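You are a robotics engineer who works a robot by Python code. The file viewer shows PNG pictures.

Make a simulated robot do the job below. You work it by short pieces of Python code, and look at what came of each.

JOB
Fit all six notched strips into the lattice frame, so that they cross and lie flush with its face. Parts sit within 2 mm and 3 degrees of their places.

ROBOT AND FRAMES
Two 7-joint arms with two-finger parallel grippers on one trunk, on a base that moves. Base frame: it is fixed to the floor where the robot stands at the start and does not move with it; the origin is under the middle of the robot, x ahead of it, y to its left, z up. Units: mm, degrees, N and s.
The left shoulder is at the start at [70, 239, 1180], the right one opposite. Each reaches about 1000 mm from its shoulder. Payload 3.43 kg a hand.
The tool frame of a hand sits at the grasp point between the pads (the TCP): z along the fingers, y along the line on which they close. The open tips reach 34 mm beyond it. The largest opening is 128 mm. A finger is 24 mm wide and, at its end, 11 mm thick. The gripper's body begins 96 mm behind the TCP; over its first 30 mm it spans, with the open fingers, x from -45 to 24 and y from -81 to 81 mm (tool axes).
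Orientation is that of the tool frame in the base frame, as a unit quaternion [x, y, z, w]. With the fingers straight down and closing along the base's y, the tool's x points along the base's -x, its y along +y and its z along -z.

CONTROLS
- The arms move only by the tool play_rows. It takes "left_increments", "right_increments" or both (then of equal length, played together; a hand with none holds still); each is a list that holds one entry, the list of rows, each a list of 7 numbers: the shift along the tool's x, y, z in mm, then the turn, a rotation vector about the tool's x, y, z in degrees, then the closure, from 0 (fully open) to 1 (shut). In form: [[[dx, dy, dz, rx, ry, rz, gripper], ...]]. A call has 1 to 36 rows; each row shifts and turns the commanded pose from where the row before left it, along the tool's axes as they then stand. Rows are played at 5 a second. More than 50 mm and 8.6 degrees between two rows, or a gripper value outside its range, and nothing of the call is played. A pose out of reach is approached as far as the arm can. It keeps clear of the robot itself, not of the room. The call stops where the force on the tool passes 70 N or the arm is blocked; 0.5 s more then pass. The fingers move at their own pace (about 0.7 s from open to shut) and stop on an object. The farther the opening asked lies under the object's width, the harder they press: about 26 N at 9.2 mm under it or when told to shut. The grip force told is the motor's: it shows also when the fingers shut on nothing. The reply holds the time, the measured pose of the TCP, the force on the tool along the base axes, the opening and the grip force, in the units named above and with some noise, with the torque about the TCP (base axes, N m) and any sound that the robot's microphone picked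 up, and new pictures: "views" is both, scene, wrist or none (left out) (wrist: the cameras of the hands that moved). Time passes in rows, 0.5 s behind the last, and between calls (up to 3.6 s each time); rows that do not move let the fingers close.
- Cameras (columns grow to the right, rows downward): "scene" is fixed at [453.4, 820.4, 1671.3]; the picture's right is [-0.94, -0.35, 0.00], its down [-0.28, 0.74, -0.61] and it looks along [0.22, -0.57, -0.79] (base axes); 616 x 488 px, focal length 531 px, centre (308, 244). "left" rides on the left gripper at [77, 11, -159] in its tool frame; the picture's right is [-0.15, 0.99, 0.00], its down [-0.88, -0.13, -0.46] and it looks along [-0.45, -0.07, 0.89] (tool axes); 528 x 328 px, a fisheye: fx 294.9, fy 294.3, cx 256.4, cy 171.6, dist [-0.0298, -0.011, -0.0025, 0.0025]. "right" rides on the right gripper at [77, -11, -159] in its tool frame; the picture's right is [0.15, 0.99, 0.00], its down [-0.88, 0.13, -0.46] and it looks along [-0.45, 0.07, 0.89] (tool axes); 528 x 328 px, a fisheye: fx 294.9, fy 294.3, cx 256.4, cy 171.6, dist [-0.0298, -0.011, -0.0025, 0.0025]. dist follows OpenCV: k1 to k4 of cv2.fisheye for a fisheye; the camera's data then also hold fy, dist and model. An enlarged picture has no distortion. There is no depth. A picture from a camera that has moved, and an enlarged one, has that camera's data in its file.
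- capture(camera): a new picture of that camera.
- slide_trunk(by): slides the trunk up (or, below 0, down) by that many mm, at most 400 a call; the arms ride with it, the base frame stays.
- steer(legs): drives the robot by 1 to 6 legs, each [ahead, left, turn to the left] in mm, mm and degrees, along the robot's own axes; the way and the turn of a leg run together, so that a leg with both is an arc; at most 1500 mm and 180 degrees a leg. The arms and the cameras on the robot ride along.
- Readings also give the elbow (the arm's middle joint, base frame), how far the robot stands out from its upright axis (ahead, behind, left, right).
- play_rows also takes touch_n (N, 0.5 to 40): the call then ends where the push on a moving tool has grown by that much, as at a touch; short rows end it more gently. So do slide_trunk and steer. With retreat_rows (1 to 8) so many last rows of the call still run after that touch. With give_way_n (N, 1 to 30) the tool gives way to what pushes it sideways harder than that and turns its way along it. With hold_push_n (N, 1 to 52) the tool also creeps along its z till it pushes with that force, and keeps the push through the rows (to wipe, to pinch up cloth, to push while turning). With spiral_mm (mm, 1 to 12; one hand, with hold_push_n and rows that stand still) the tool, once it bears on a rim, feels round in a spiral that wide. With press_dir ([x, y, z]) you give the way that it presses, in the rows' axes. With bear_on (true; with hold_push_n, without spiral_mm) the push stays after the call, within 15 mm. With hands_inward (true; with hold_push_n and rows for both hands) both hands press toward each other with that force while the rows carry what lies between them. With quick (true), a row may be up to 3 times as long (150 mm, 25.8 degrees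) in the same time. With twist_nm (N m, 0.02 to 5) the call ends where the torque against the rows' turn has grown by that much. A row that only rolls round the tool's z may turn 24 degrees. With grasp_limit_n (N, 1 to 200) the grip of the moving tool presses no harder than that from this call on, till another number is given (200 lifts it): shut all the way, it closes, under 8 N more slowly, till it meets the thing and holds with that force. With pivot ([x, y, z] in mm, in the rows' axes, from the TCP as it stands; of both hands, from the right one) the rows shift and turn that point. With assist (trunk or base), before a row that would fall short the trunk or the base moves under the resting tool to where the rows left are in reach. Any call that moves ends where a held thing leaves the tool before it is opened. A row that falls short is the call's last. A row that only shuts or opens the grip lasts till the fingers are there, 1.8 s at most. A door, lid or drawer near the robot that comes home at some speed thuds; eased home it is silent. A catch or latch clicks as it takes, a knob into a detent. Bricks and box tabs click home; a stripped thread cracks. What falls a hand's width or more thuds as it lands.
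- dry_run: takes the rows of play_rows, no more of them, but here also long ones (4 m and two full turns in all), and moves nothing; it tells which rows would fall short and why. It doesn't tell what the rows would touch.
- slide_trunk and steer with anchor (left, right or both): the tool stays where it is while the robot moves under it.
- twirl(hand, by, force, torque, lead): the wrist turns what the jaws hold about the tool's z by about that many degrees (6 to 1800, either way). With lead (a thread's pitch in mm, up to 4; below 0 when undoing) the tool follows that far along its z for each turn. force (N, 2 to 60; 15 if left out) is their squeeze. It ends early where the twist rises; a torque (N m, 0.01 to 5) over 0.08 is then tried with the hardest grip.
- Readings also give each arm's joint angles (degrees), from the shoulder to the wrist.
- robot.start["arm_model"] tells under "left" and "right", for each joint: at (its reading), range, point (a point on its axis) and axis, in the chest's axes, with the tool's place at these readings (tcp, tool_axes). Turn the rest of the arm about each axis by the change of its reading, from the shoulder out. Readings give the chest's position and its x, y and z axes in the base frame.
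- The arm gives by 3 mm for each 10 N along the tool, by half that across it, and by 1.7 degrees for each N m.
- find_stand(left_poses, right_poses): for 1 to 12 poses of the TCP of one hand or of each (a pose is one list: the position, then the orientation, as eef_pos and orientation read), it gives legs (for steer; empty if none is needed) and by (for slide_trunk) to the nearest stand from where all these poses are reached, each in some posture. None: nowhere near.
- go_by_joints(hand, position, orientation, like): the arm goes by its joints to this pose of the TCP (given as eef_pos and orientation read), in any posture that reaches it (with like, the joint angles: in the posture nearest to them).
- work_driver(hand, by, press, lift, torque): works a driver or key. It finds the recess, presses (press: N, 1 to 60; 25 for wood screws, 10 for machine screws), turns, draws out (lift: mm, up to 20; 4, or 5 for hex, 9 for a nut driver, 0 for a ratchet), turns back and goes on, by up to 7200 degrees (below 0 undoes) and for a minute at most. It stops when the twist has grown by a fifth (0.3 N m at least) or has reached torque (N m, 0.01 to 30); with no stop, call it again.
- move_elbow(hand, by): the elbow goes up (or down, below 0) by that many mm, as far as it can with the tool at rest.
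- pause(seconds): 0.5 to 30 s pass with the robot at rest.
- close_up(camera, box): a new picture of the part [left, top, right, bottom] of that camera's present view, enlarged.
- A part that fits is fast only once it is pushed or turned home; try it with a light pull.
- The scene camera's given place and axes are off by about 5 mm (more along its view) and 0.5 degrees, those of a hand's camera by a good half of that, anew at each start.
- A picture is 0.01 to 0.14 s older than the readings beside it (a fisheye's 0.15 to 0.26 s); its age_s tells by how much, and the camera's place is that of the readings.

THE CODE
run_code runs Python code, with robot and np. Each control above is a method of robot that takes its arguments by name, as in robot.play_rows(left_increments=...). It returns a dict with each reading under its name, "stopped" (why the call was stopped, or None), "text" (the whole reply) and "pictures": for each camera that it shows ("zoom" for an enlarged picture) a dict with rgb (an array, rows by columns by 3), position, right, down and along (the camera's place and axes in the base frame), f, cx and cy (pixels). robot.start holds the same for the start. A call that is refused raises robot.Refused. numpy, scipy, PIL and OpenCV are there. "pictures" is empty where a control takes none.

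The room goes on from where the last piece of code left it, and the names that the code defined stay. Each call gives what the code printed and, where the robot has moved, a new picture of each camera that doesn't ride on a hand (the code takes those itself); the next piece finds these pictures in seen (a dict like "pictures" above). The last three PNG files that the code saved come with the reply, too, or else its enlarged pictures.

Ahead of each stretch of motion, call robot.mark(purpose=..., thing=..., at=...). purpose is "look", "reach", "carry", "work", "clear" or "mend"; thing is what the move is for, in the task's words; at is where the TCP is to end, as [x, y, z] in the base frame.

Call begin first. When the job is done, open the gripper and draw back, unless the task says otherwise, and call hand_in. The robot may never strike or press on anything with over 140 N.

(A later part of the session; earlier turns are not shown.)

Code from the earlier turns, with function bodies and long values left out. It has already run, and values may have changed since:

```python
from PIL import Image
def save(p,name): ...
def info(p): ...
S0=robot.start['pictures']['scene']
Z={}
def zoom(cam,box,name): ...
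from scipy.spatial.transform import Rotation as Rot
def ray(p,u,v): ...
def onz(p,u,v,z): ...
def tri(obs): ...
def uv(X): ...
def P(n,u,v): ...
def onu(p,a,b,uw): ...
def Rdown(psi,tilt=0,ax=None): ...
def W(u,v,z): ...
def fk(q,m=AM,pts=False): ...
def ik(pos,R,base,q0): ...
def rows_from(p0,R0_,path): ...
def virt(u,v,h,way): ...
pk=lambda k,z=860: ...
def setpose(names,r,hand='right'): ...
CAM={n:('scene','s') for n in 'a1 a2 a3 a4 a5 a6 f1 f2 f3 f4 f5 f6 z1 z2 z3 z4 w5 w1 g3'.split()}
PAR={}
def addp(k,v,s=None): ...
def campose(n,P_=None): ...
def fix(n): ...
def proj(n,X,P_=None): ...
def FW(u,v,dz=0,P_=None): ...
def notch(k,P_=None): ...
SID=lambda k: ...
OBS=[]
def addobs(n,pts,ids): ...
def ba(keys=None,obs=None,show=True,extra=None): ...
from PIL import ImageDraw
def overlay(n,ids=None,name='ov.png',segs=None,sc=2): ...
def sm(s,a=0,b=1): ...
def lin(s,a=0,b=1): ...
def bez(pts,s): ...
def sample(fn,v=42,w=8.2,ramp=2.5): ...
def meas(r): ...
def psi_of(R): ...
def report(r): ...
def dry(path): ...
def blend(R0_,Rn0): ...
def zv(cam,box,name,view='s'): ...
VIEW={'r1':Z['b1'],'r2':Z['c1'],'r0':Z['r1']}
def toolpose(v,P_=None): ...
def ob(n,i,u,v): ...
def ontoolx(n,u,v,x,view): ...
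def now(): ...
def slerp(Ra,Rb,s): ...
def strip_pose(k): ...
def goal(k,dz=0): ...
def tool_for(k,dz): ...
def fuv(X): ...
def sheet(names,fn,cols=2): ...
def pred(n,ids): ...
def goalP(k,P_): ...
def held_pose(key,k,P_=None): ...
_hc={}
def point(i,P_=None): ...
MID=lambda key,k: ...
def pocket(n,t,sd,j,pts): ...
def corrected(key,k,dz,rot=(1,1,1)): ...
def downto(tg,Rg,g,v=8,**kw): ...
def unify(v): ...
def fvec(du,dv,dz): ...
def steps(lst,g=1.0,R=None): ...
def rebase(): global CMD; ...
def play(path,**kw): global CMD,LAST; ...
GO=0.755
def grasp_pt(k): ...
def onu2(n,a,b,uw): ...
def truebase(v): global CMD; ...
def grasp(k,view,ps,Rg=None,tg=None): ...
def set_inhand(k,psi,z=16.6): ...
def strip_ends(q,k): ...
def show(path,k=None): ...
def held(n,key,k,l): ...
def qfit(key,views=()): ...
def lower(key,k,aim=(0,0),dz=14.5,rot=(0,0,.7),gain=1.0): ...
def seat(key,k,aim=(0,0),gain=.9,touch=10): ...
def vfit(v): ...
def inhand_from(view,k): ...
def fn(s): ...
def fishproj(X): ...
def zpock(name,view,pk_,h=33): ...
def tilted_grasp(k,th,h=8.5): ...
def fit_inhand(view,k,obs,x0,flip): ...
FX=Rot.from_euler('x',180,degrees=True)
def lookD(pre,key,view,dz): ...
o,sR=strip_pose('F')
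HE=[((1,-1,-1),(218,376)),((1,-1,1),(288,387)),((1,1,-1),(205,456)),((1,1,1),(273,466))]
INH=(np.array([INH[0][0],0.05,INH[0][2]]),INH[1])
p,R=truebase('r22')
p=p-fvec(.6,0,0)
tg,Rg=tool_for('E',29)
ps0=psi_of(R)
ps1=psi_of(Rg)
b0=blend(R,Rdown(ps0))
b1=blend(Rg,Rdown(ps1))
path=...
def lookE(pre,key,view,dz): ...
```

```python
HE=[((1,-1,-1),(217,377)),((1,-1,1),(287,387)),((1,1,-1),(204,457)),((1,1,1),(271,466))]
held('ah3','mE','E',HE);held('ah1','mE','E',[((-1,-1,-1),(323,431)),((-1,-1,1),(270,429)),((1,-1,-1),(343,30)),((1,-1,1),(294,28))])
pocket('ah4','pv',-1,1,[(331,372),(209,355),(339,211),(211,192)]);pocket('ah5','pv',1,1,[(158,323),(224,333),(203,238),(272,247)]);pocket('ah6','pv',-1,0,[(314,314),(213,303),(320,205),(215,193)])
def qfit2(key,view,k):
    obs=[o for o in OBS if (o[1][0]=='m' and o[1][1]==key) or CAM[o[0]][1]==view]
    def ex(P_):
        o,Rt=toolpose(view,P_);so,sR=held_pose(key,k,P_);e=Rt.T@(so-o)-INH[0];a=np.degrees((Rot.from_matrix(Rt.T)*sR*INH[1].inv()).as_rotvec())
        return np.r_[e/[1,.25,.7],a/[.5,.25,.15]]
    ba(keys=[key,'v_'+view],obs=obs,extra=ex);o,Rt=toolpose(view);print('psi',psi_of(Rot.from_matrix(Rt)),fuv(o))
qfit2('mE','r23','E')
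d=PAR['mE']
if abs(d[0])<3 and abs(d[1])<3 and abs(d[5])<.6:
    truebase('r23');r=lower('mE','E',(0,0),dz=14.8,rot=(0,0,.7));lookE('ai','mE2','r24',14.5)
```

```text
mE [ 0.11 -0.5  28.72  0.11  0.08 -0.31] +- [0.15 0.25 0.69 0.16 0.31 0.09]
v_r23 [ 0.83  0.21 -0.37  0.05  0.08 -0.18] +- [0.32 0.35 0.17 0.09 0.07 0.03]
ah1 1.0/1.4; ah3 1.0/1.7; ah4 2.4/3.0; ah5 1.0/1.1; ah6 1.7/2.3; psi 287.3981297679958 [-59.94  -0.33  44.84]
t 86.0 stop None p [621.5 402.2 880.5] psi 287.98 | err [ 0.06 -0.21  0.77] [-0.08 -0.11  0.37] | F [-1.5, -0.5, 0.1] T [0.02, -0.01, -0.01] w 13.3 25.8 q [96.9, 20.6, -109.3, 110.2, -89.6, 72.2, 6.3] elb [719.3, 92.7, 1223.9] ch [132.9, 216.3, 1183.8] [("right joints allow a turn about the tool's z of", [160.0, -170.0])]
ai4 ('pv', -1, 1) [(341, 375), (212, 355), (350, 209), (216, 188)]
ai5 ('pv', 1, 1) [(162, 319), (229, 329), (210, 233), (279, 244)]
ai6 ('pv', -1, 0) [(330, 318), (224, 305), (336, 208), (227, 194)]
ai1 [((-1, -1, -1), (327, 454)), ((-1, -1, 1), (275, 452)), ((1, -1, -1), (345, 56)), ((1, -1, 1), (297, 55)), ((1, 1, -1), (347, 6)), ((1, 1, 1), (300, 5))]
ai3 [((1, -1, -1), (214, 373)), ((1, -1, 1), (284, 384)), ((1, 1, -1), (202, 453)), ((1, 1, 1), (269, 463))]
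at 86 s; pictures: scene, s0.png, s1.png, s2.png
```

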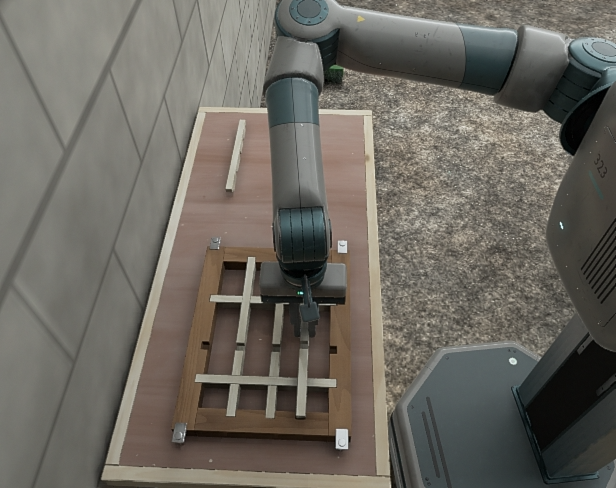

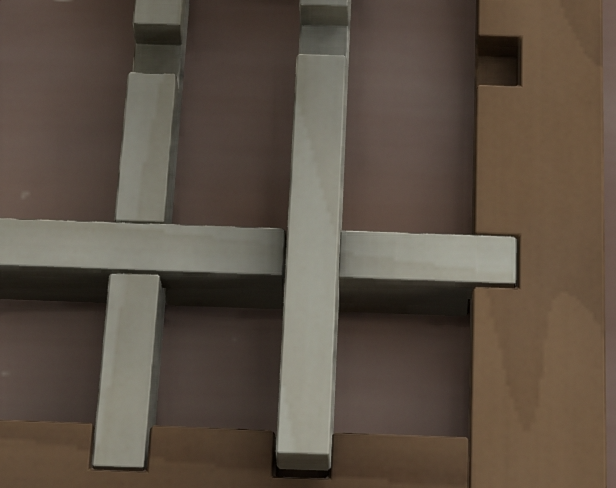

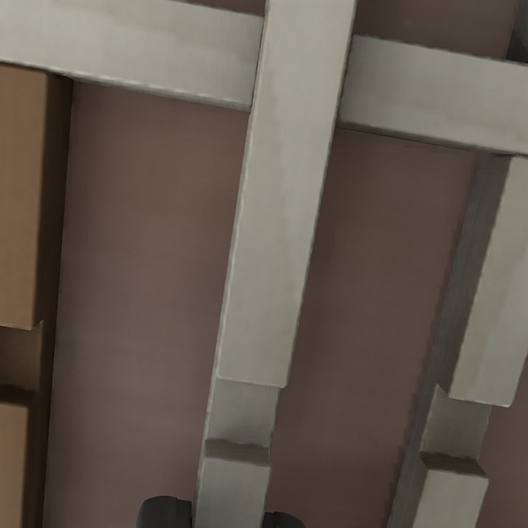

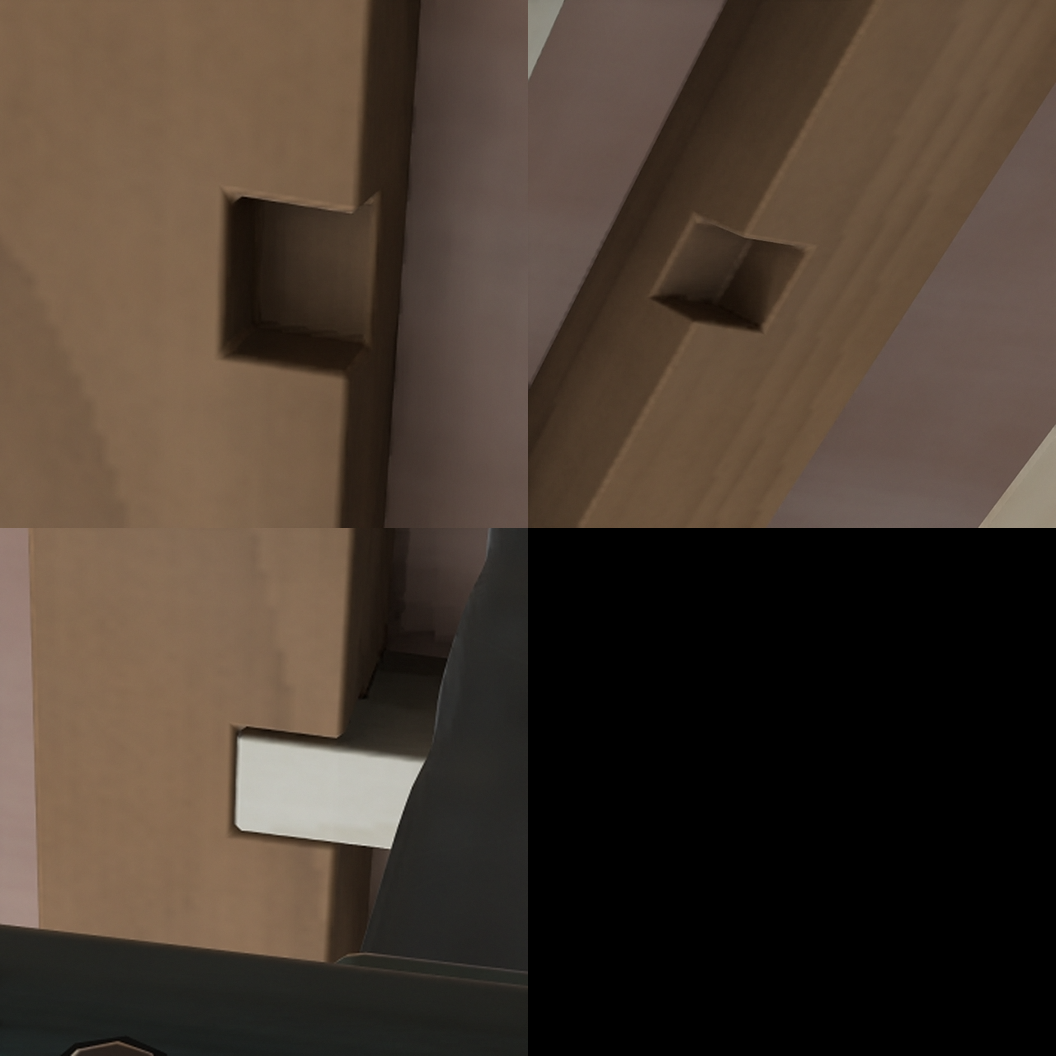

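```python
held('ai3','mE2','E',HE);held('ai1','mE2','E',[((-1,-1,-1),(330,454)),((-1,-1,1),(278,452)),((1,-1,-1),(345,56)),((1,-1,1),(297,54)),((1,1,-1),(347,6)),((1,1,1),(300,4))])
pocket('ai4','pv',-1,1,[(346,376),(218,358),(357,208),(220,187)]);pocket('ai5','pv',1,1,[(167,321),(234,332),(215,235),(286,246)]);pocket('ai6','pv',-1,0,[(334,320),(228,307),(341,207),(231,195)])
qfit2('mE2','r24','E')
```

```text
mE2 [ 0.12 -0.6  14.04 -0.24  0.05  0.26] +- [0.13 0.23 0.58 0.17 0.31 0.09]
v_r24 [-0.47 -0.34  0.33 -0.04 -0.02 -0.08] +- [0.29 0.33 0.15 0.09 0.07 0.03]
ai1 0.7/1.0; ai3 1.2/1.4; ai4 1.9/2.6; ai5 0.7/1.0; ai6 1.4/3.0; psi 287.8690260413128 [-60.01  -0.23  31.75]
at 86 s; pictures: none, as the robot has not moved
```

```python
p,R=truebase('r24');R2=Rot.from_euler('z',-.29,degrees=True)*R
r=play(steps([(-.15,.2,-z) for z in (.6,1.8,3.2,5,7.2,9.7,12.2,14.2,15.7,17.2)],R=R2),touch_n=6)
addp('fE',[0,0,0,0,0,0],[1,1,.2,.3,.3,.3])
zv('scene',[250,340,353,421],'aj1');VIEW['r25']=zv('right',[200,0,335,135],'aj2','r25');pred('aj1',MID('fE','E'))
```

```text
t 88.2 stop None p [620.9 402.  865.4] psi 287.82 | err [-0.49 -0.18  2.04] [ 0.15 -0.21  0.24] | F [0.2, 0.8, 1.0] T [0.06, 0.02, -0.01] w 13.3 26.0 q [95.6, 20.3, -110.0, 109.8, -91.3, 71.5, 6.8] elb [721.3, 96.0, 1212.5] ch [132.7, 216.4, 1183.8] [("right joints allow a turn about the tool's z of", [160.0, -170.0])]
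aj1 [((-1, -1, -1), (328, 474)), ((-1, -1, 1), (276, 472)), ((1, -1, -1), (345, 80)), ((1, -1, 1), (298, 78)), ((1, 1, -1), (348, 30)), ((1, 1, 1), (301, 28))]
at 88 s; pictures: scene, aj1.png, aj2.png
```

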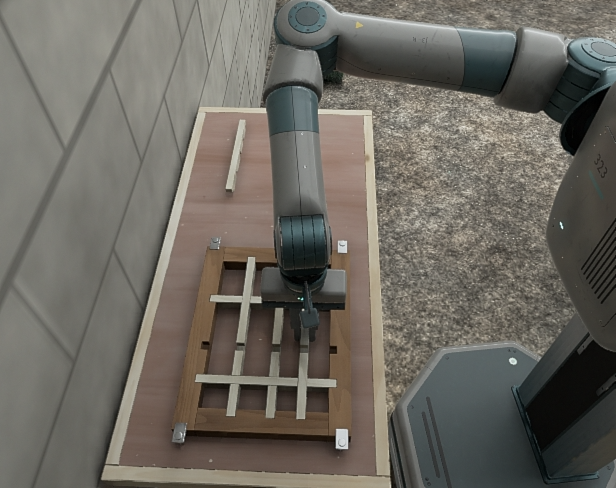

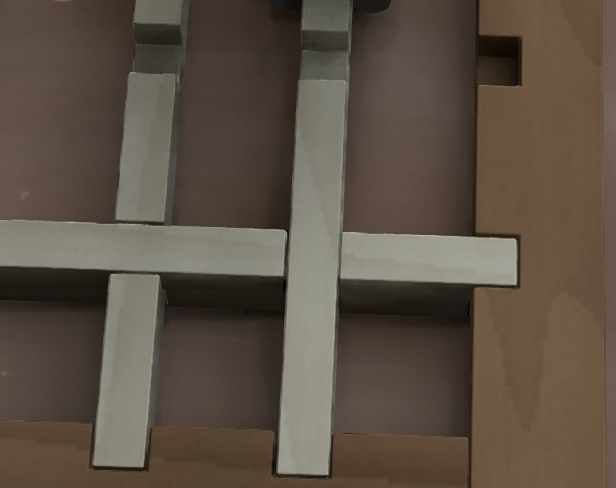

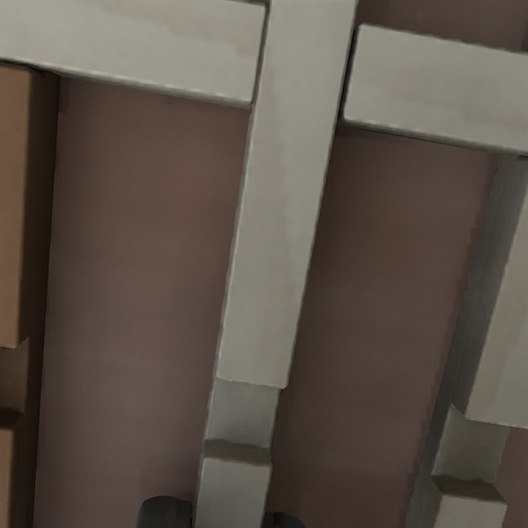

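```python
p,R=rebase();p=p-[0,0,1];CMD=(p,R,1.0);gp=grasp_pt('F');tg=gp+[0,0,39];ps0=psi_of(R);ps1=PAR['sF'][2]+180;b0=blend(R,Rdown(ps0))
path=[(p,R,GO)]+sample(lambda s:(bez([p,p+[0,0,60],p+[0,0,90],p+[0,0,90],tg+[0,0,60],tg+[0,0,40],tg],s),b0(s)*Rdown(ps0+(ps1-ps0)*sm(s,.18,.85)),GO),ramp=3.5)
if dry(path):
    robot.mark(purpose='reach',thing='third short notched strip',at=[float(v) for v in gp])
    r=play(path,views='wrist')
    zv('scene',[250,240,353,321],'ak0');VIEW['r26']=zv('right',[190,0,340,150],'ak1','r26');zv('scene',[185,120,288,201],'ak2');pred('ak1',SID('F'));print([proj('ak2',point(('h','r26',1,s,31.4)))[0] for s in(-1,1)])
```

```text
18 every row is in reach
t 93.0 stop None p [923.1  36.  896. ] psi 286.83 | err [-1.23 -3.7  -2.18] [ 0.18 -0.14 -0.13] | F [-0.1, 0.2, 0.8] T [0.02, -0.03, 0.0] w 31.3 0.1 q [98.2, 59.1, -110.4, 81.8, -83.7, 77.1, -59.8] elb [671.3, -183.2, 1203.9] ch [133.6, 212.2, 1178.9] [("right joints allow a turn about the tool's z of", [230.0, -110.0])]
ak1 [((-1, 1, -1), (334, 65)), ((-1, 1, 1), (273, 54))]
[array([337.21, 208.31]), array([249.61, 205.29])]
at 93 s; pictures: scene, ak0.png, ak1.png, ak2.png
```

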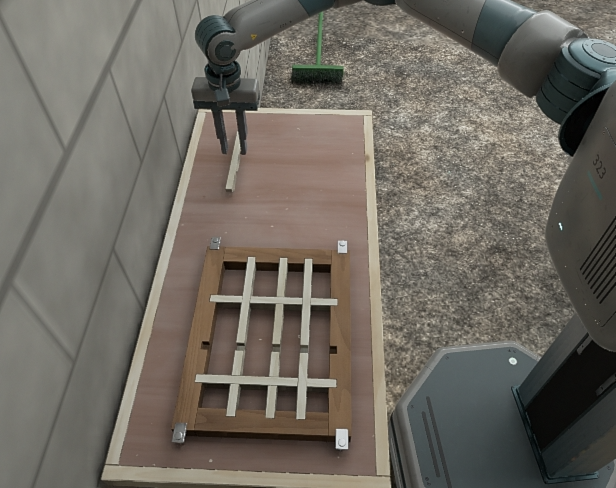

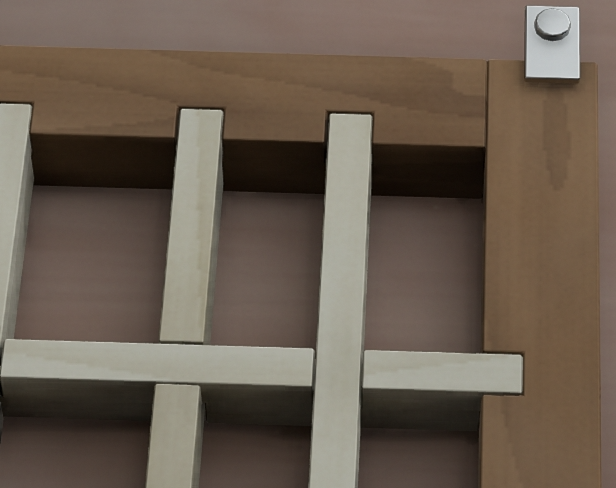

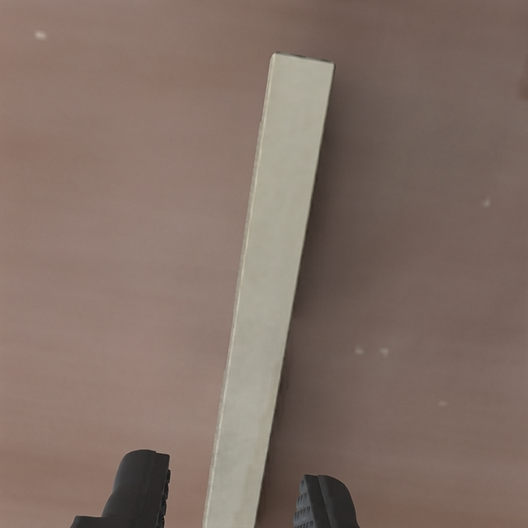

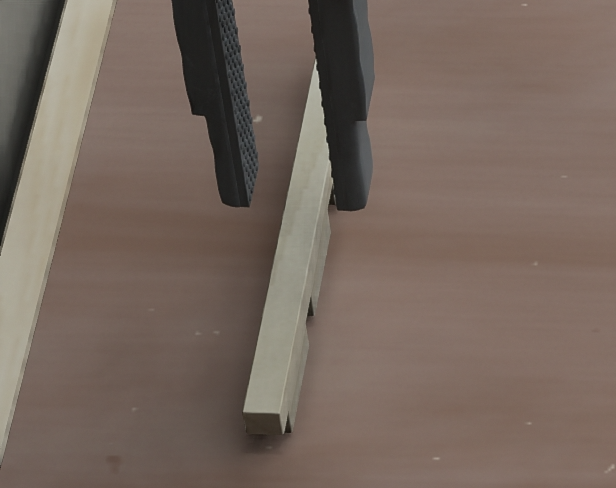

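```python
ob('ak1',('s','F',-1,1,-1),334,64);ob('ak1',('s','F',-1,1,1),273,54);ob('ak2',('h','r26',1,-1,31.4),337,210);ob('ak2',('h','r26',1,1,31.4),249,207)
vfit('r26')
r=grasp('F','r26',PAR['sF'][2]+180)
VIEW['r27']=zv('right',[200,0,335,135],'al1','r27');pred('al1',SID('F'));zv('scene',[185,120,288,201],'al2');print([proj('al2',point(('h','r27',1,s,13.3)))[0] for s in(-1,1)])
```

```text
v_r26 [-0.06  0.07  0.04 -0.01 -0.01  0.  ] +- [0.4  0.5  0.63 0.1  0.11 0.11]
ak1 0.3/0.3; [922.88  37.58 897.25]
t 95.1 stop None p [926.5  42.  856.6] psi 286.83 | err [ 2.17  2.3  -2.58] [ 0.16  0.02 -0.13] | F [-0.1, 0.5, 0.5] T [0.01, -0.02, -0.03] w 13.3 25.9 q [95.4, 57.5, -112.5, 80.1, -83.7, 72.5, -60.1] elb [678.0, -173.8, 1190.7] ch [133.6, 212.2, 1178.9] [('left_mean force', [-0.07, 0.2, 0.18]), ('right_mean force', [0.31, -0.03, -0.2]), ("right joints allow a turn about the tool's z of", [230.0, -110.0])]
al1 [((-1, 1, -1), (333, 65)), ((-1, 1, 1), (251, 51))]
[array([314.76, 290.9 ]), array([276.37, 289.58])]
at 95 s; pictures: scene, al1.png, al2.png
```

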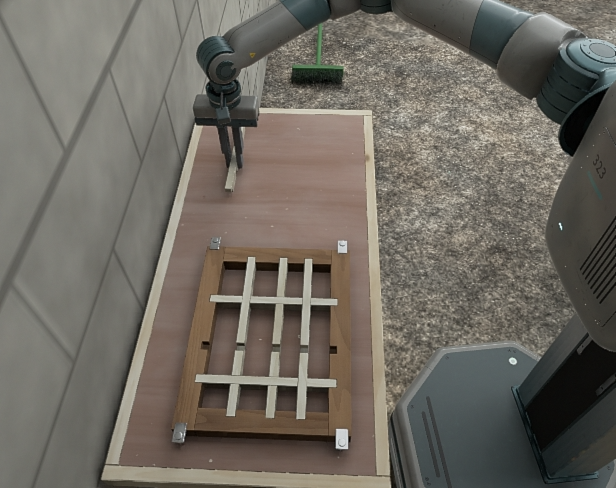

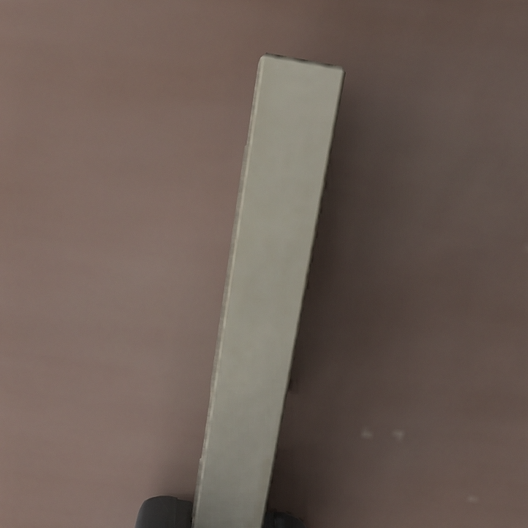

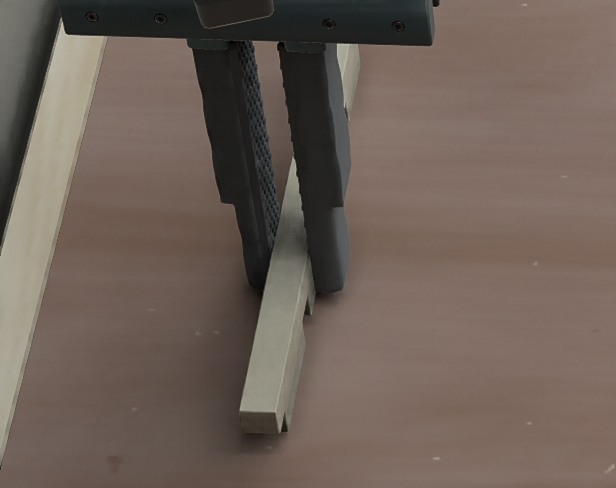

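```python
p,R=rebase();print(p)
HF=[((-1,1,1),(260,56)),((-1,1,-1),(343,70))]
INH=fit_inhand('r27','F',[('al1',)+h for h in HF],np.array([-21,0,p[2]-842.9]),FX)
tg,Rg=tool_for('F',29.5);ps0=psi_of(R);ps1=psi_of(Rg);b0=blend(R,Rdown(ps0));b1=blend(Rg,Rdown(ps1));print(tg,ps0,ps1)
path=sample(lambda s:(bez([p,p+[0,0,70],p+[0,0,90],p+[0,0,90],tg+[0,0,55],tg+[0,0,40],tg],s),b0(s)*b1(1-s)*Rdown(ps0+(ps1-ps0)*sm(s,.22,.9)),1.0),ramp=3)
if dry(path) and max(strip_ends(q,'F')[:,0].max() for q in path)<228:
    robot.mark(purpose='carry',thing='third short notched strip',at=[float(v) for v in tool_for('F',0)[0]])
    r=play(path,views='wrist');save(r['pictures']['right'],'R.png')
```

```text
[925.9   41.85 856.97]
in hand [-21.28  -0.27  13.48   0.01  -0.03]
[688.5  459.87 891.78] 286.79484165121755 197.62600665161855
17 every row is in reach
t 99.5 stop None p [686.4 459.5 891.5] psi 197.83 | err [-2.1  -0.37 -0.28] [ 0.04 -0.23  0.21] | F [-0.8, -0.5, -1.2] T [0.01, 0.0, 0.0] w 13.3 26.7 q [99.1, 14.7, -111.3, 92.8, -82.0, 70.8, 83.1] elb [708.5, 138.7, 1237.2] ch [133.6, 214.0, 1182.5] [("right joints allow a turn about the tool's z of", [90.0, -250.0])]
at 100 s; pictures: scene, R.png
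```

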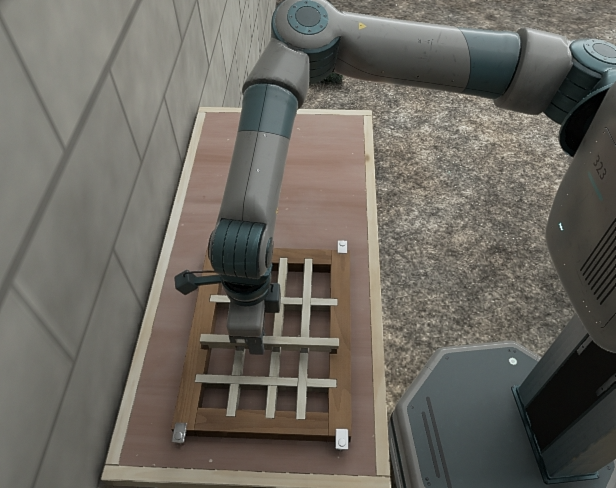

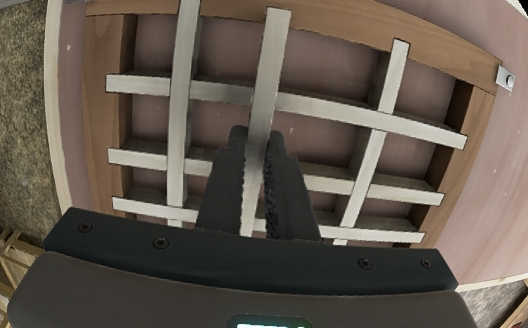

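```python
def lookF(pre,key,view,dz):
    addp(key,[0,0,dz,0,0,0],[9,9,9,.4,.25,1])
    zv('scene',[180,305,283,386],pre+'1');zv('scene',[255,305,358,386],pre+'2');VIEW[view]=zv('right',[200,0,335,135],pre+'3',view)
    for n,k in [('4',('pu',1,2)),('5',('pv',1,0)),('6',('pu',-1,1))]: zpock(pre+n,view,k)
    for n in '123': pred(pre+n,MID(key,'F'))
    sheet([pre+'1'],'s0.png',1);sheet([pre+'2'],'s1.png',1);sheet([pre+n for n in '4563'],'s2.png')
lookF('am','mF','r28',29)
```

```text
am4 ('pu', 1, 2) [(354, 358), (257, 344), (344, 235), (244, 220)]
am5 ('pv', 1, 0) [(257, 360), (296, 261), (151, 342), (187, 241)]
am6 ('pu', -1, 1) [(178, 282), (242, 290), (219, 209), (285, 218)]
am1 [((-1, 1, -1), (118, 173)), ((-1, 1, 1), (110, 216))]
am2 [((-1, -1, -1), (491, 200)), ((-1, -1, 1), (491, 244))]
am3 [((-1, 1, -1), (358, 56)), ((-1, 1, 1), (276, 41))]
at 100 s; pictures: s0.png, s1.png, s2.png
```

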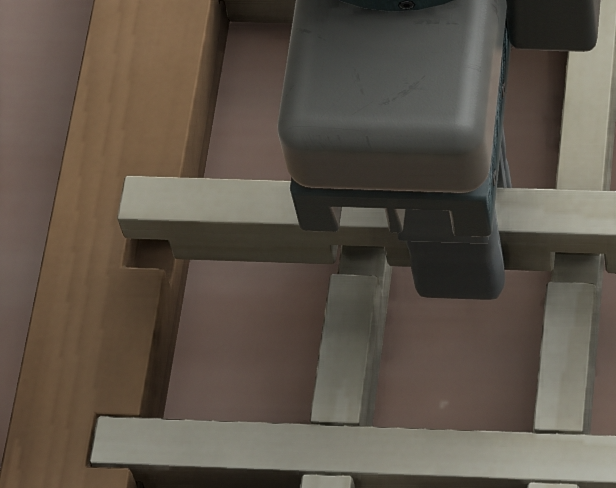

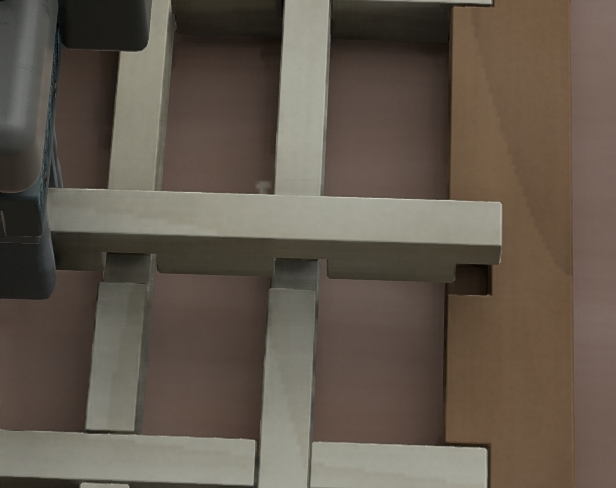

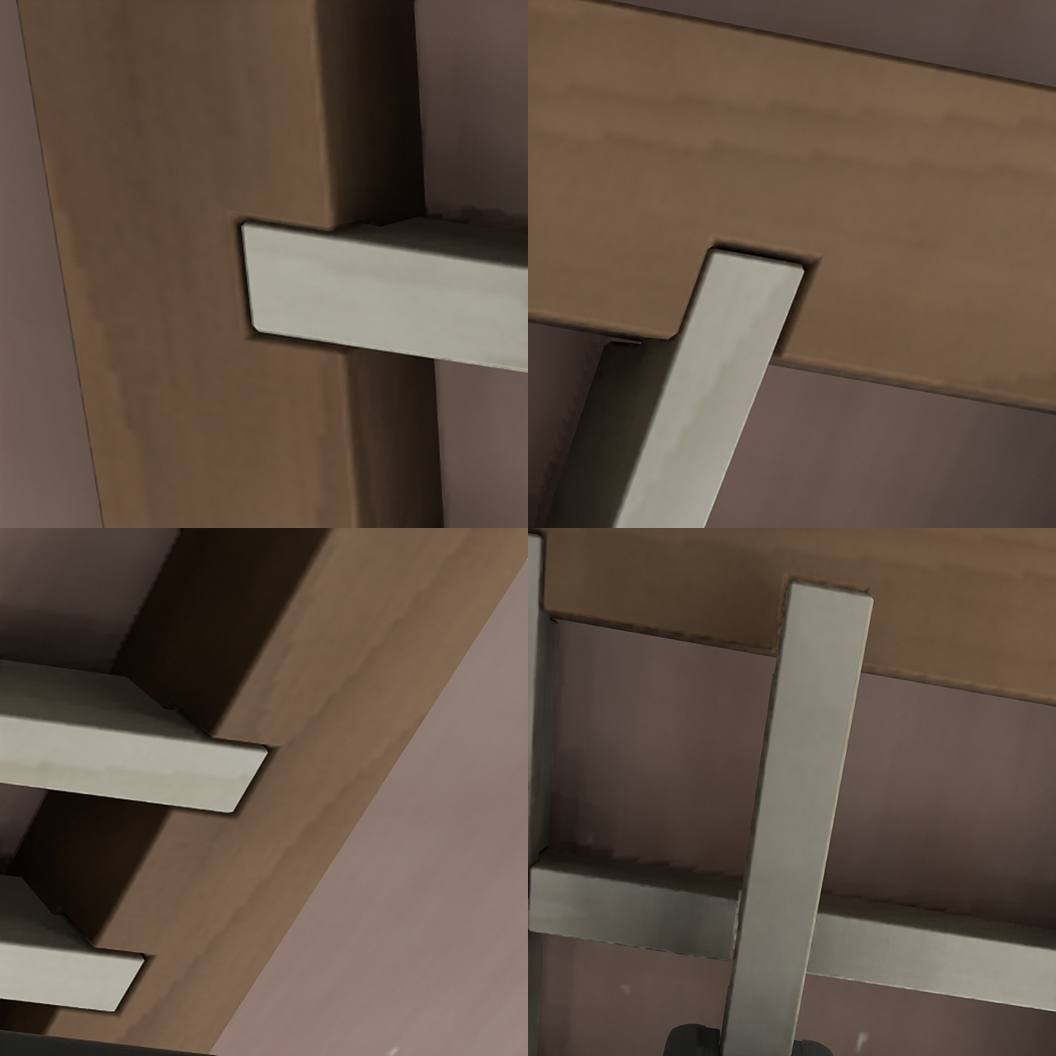

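```python
HF=[((-1,1,1),(262,56)),((-1,1,-1),(344,70))]
held('am3','mF','F',HF);held('am1','mF','F',[((-1,1,-1),(126,176)),((-1,1,1),(118,220))]);held('am2','mF','F',[((-1,-1,-1),(500,202)),((-1,-1,1),(500,246))])
pocket('am4','pu',1,2,[(343,352),(245,338),(331,226),(231,212)]);pocket('am5','pv',1,0,[(255,355),(294,257),(147,337),(182,235)]);pocket('am6','pu',-1,1,[(171,282),(236,290),(213,209),(280,218)])
qfit2('mF','r28','F')
held('aj1','fE','E',[((-1,-1,-1),(329,475)),((-1,-1,1),(277,473)),((1,-1,-1),(345,81)),((1,-1,1),(298,79))]);held('ak0','fE','E',[((-1,1,1),(330,113)),((-1,1,-1),(371,114))]);qfit('fE')
d=PAR['mF']
if abs(d[0])<3.5 and abs(d[1])<3 and abs(d[5])<.6:
    truebase('r28');r=lower('mF','F',(0,.7),dz=14.8,rot=(0,0,.8));lookF('an','mF2','r29',14.5)
```

```text
mF [-2.72  0.69 29.02 -0.03 -0.02  0.13] +- [0.13 0.19 0.42 0.31 0.15 0.08]
v_r28 [ 0.88 -0.07  0.73 -0.13  0.08 -0.12] +- [0.34 0.31 0.13 0.08 0.07 0.03]
am1 1.3/1.4; am2 0.8/0.9; am3 1.3/1.8; am4 1.0/1.7; am5 1.7/2.4; am6 0.8/1.0; psi 197.81178882020734 [18.3  35.44 42.84]
fE [-0.16  0.2  -0.   -0.12 -0.    0.01] +- [0.14 0.17 0.2  0.12 0.3  0.06]
aj1 0.6/1.1; ak0 0.5/0.7; t 100.8 stop None p [689.6 459.1 877.3] psi 197.83 | err [ 1.6  -1.48 -0.11] [ 0.05 -0.15  0.12] | F [0.1, -0.4, -0.5] T [0.01, 0.03, 0.03] w 13.3 26.0 q [97.9, 14.6, -111.8, 92.0, -83.0, 70.0, 82.7] elb [709.6, 137.2, 1225.5] ch [133.7, 214.0, 1182.5] [("right joints allow a turn about the tool's z of", [90.0, -250.0])]
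an4 ('pu', 1, 2) [(353, 359), (253, 345), (340, 233), (236, 218)]
an5 ('pv', 1, 0) [(258, 358), (300, 256), (148, 340), (187, 236)]
an6 ('pu', -1, 1) [(174, 273), (238, 281), (216, 202), (282, 211)]
an1 [((-1, 1, -1), (127, 197)), ((-1, 1, 1), (119, 240))]
an2 [((-1, -1, -1), (489, 225)), ((-1, -1, 1), (489, 268))]
an3 [((-1, 1, -1), (350, 79)), ((-1, 1, 1), (268, 65))]
at 101 s; pictures: scene, s0.png, s1.png, s2.png
```

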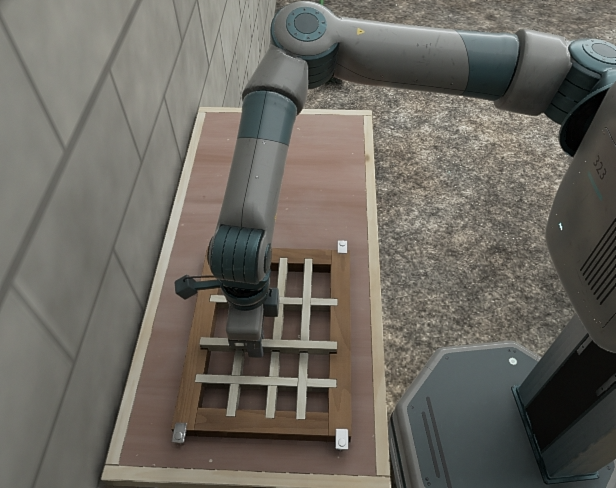

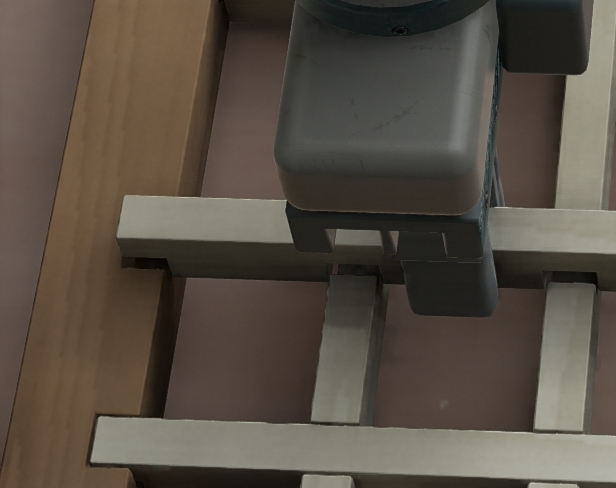

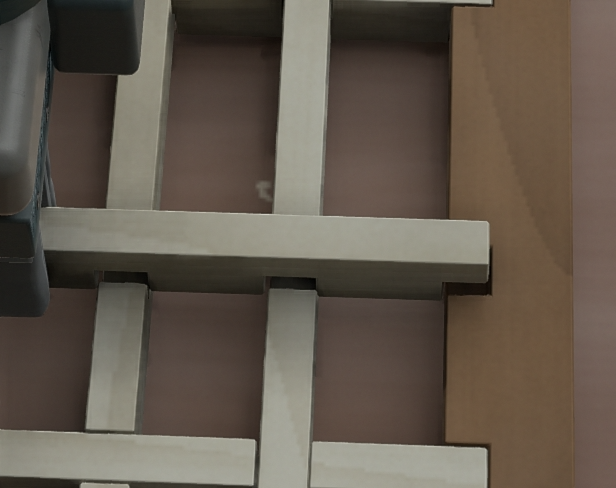

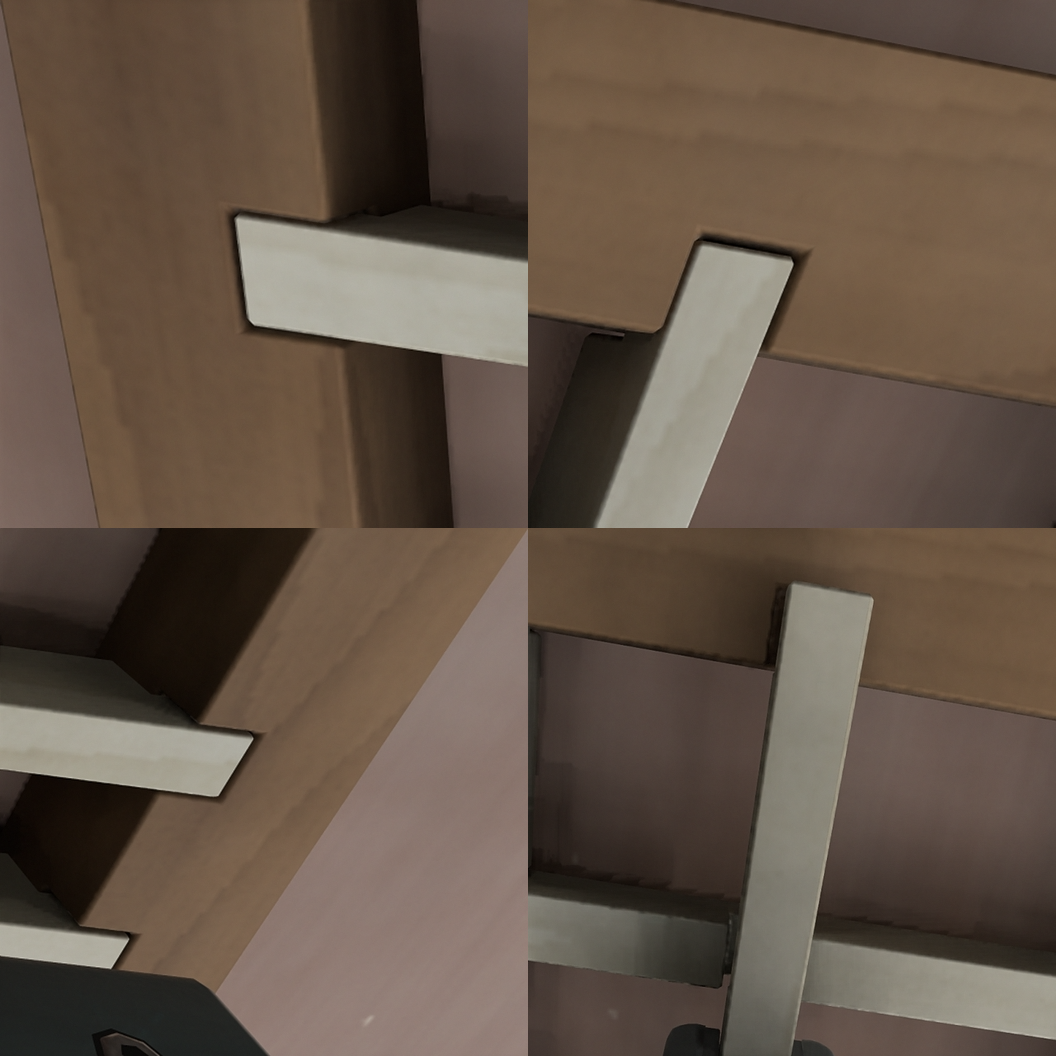

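```python
held('an3','mF2','F',HF);held('an1','mF2','F',[((-1,1,-1),(125,195)),((-1,1,1),(117,238))]);held('an2','mF2','F',[((-1,-1,-1),(488,221)),((-1,-1,1),(488,265))])
pocket('an4','pu',1,2,[(341,347),(240,333),(329,219),(224,204)]);pocket('an5','pv',1,0,[(243,350),(285,248),(133,331),(171,226)]);pocket('an6','pu',-1,1,[(157,266),(221,274),(199,195),(266,204)])
qfit2('mF2','r29','F');d=PAR['mF2']
if abs(d[0])<1.5 and abs(d[1])<1.5 and abs(d[5])<.5:
    p,R=truebase('r29');R2=Rot.from_euler('z',-d[5],degrees=True)*R;H=d[2]
    r=play(steps([(-d[0]-.25,-d[1]+.15,-z) for z in (.6,1.8,3.2,5,7.4,10,H-2,H+.2,H+1.8,H+3.4,H+5)],R=R2),touch_n=7)
    addp('fF',[0,0,0,0,0,0],[1,1,.2,.3,.3,.3])
    zv('scene',[180,305,283,386],'ao1');zv('scene',[255,305,358,386],'ao2');VIEW['r30']=zv('right',[200,0,335,135],'ao3','r30')
    for n in('ao1','ao2'): pred(n,MID('fF','F'))
```

```text
mF2 [ 0.28 -0.46 15.61 -0.04  0.01  0.05] +- [0.12 0.2  0.49 0.31 0.16 0.09]
v_r29 [ 1.27  1.28 -0.54 -0.07  0.17 -0.11] +- [0.38 0.31 0.13 0.09 0.08 0.03]
an1 0.8/0.9; an2 0.5/0.6; an3 0.9/0.9; an4 1.2/1.8; an5 1.8/2.9; an6 1.5/2.0; psi 197.8063021885157 [21.34 34.2  30.72]
t 103.5 stop stopped in row 11 (right hand): the force on the tool changed by as much as was asked; the commanded pose now lies on the row's line, as far along as the tool got p [687.8 458.9 863. ] psi 197.83 | err [-0.18 -1.04  4.09] [ 0.1  -0.17  0.08] | F [-0.2, 1.1, 0.7] T [0.05, 0.0, -0.05] w 13.3 25.8 q [96.6, 14.3, -112.3, 91.5, -84.2, 69.3, 82.9] elb [708.3, 143.7, 1217.5] ch [133.5, 214.0, 1182.4] [("right joints allow a turn about the tool's z of", [90.0, -250.0]), ('stopped in row 11 (right hand)', "the force on the tool changed by as much as was asked; the commanded pose now lies on the row's line, as far along as the tool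 got")]
ao1 [((-1, 1, -1), (135, 221)), ((-1, 1, 1), (127, 264))]
ao2 [((-1, -1, -1), (487, 248)), ((-1, -1, 1), (487, 291))]
at 103 s; pictures: scene, ao1.png, ao2.png, ao3.png
```

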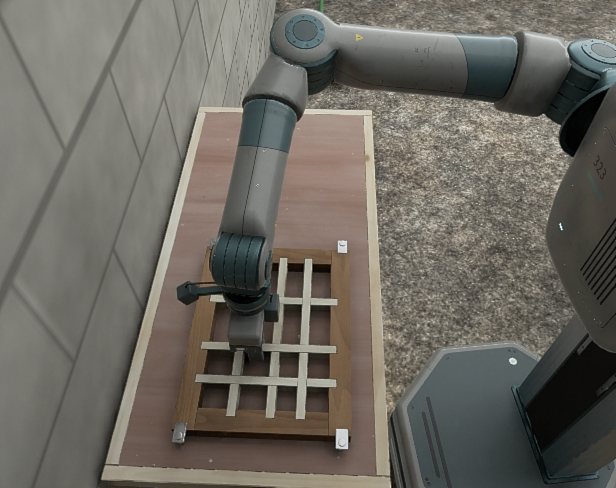

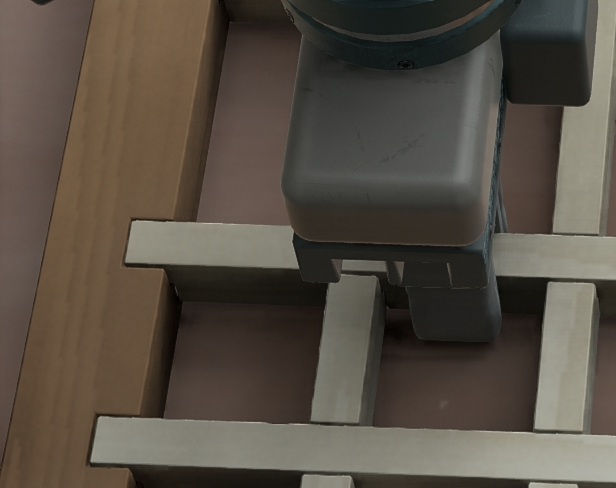

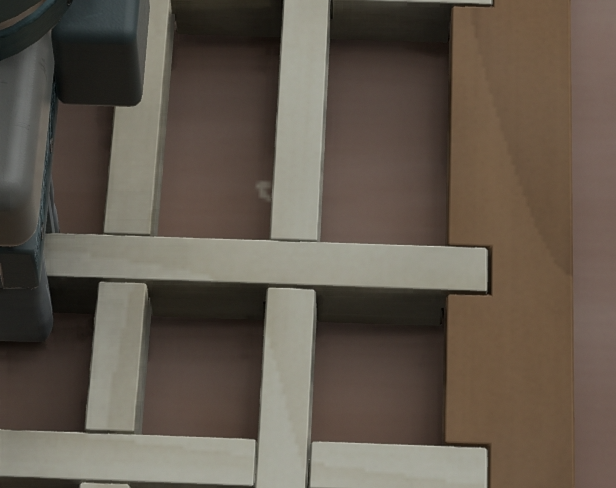

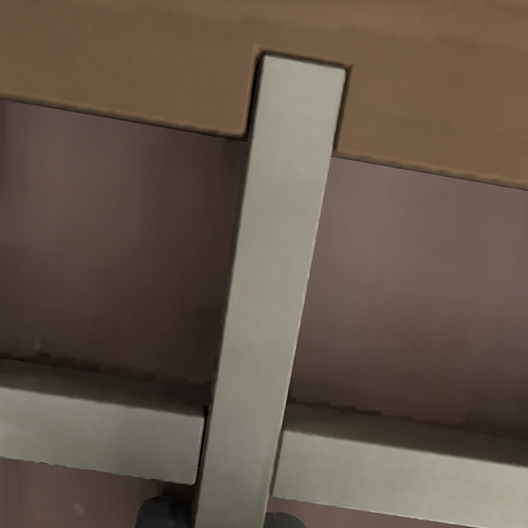

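```python
p,R=rebase();tg=FW(-30,-150,200)
path=[(p,R,GO)]+sample(lambda s:(bez([p,p+[0,0,70],p+[0,0,130],tg],s),R,GO*(1-sm(s,.45,.95))),v=36,ramp=3)
if dry(path):
    robot.mark(purpose='clear',thing='lattice frame',at=[float(v) for v in tg])
    r=play(path,views='wrist')
    zv('scene',[160,230,370,455],'ap1');zv('left',[0,105,130,255],'ap2','l31');save(r['pictures']['right'],'R.png')
```

```text
13 every row is in reach
t 106.8 stop None p [ 695.5  268.1 1048.2] psi 197.83 | err [-0.12 -0.32 -0.6 ] [-0.01  0.05  0.08] | F [-0.1, 0.4, -1.0] T [0.01, -0.01, -0.02] w 126.3 0.3 q [115.0, 41.4, -106.4, 115.0, -73.1, 82.9, 77.9] elb [690.4, -73.2, 1319.4] ch [132.8, 213.4, 1181.0] [("right joints allow a turn about the tool's z of", [110.0, -250.0])]
at 107 s; pictures: scene, ap1.png, ap2.png, R.png
```

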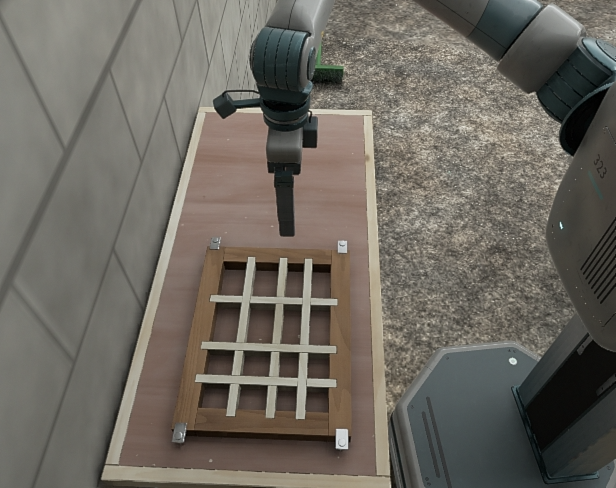

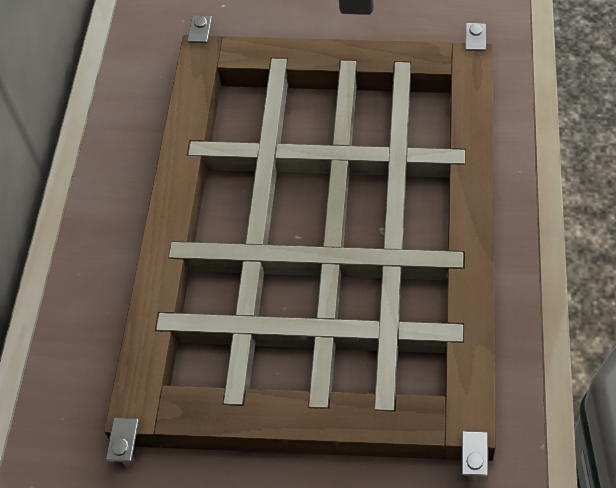

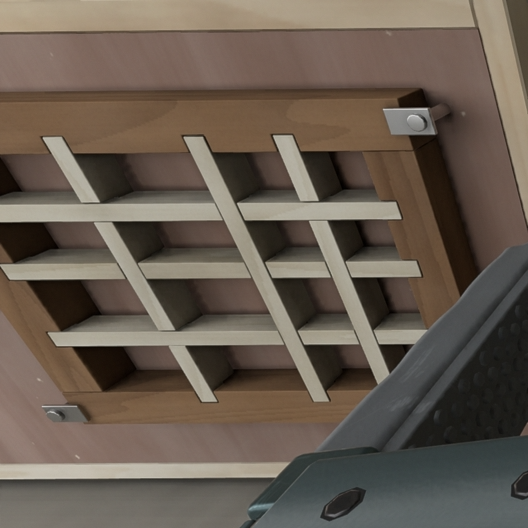

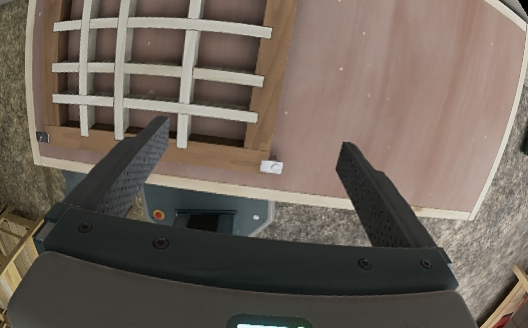

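```python
addp('zero',[0]*6);tiles=[]
Z['S']=S0;CAM['S']=('scene','s')
for k in 'ACEBFD':
    for sg in(-1,1):
        ids=[('m','zero',k,-1,sg,sd) for sd in(-1,1)];_hc.clear();X=np.array([point(i) for i in ids]);c=proj('S',X.mean(0))[0]
        p=robot.close_up(camera='scene',box=[int(c[0])-25,int(c[1])-20,int(c[0])+25,int(c[1])+20])['pictures']['zoom'];Z['tmp']=p;CAM['tmp']=('scene','s')
        im=Image.fromarray(p['rgb']);dr=ImageDraw.Draw(im);q=proj('tmp',X)
        for (x,y),(x2,y2) in zip(q,proj('tmp',X+[0,0,2])): dr.ellipse([x-1.5,y-1.5,x+1.5,y+1.5],fill='red');dr.ellipse([x2-1.5,y2-1.5,x2+1.5,y2+1.5],fill='blue')
        m=q.mean(0).astype(int);tiles.append(np.array(im.crop((m[0]-120,m[1]-120,m[0]+120,m[1]+120))))
Image.fromarray(np.vstack([np.hstack(tiles[i:i+4]) for i in(0,4,8)])).save('final.png')
```

```text
at 107 s; pictures: final.png
```

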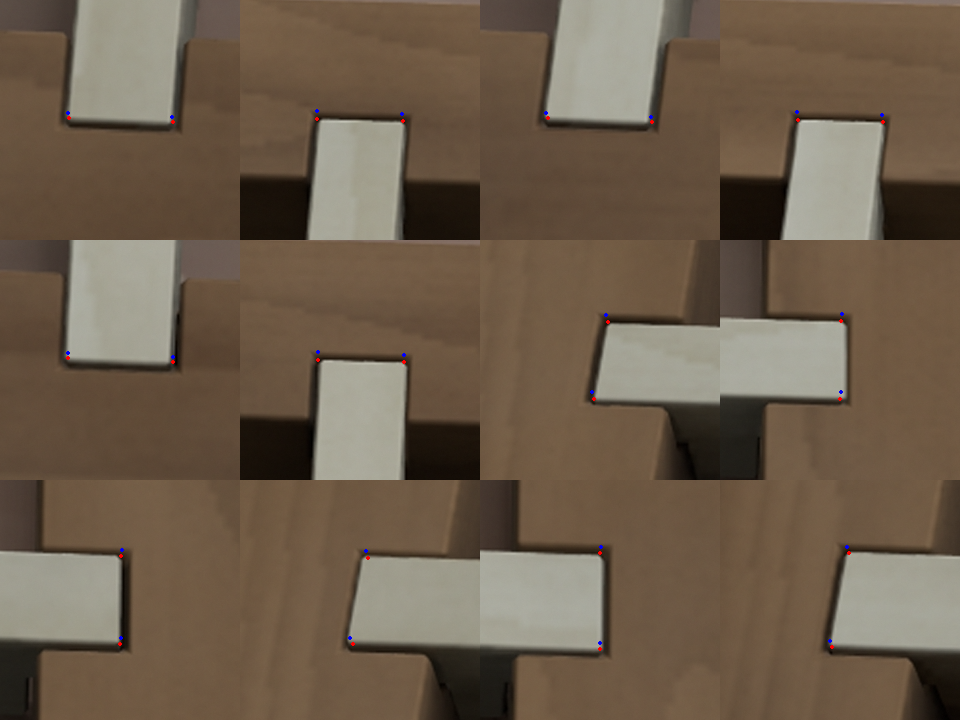

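Request:
hand_in()

```text
Handed in.
```

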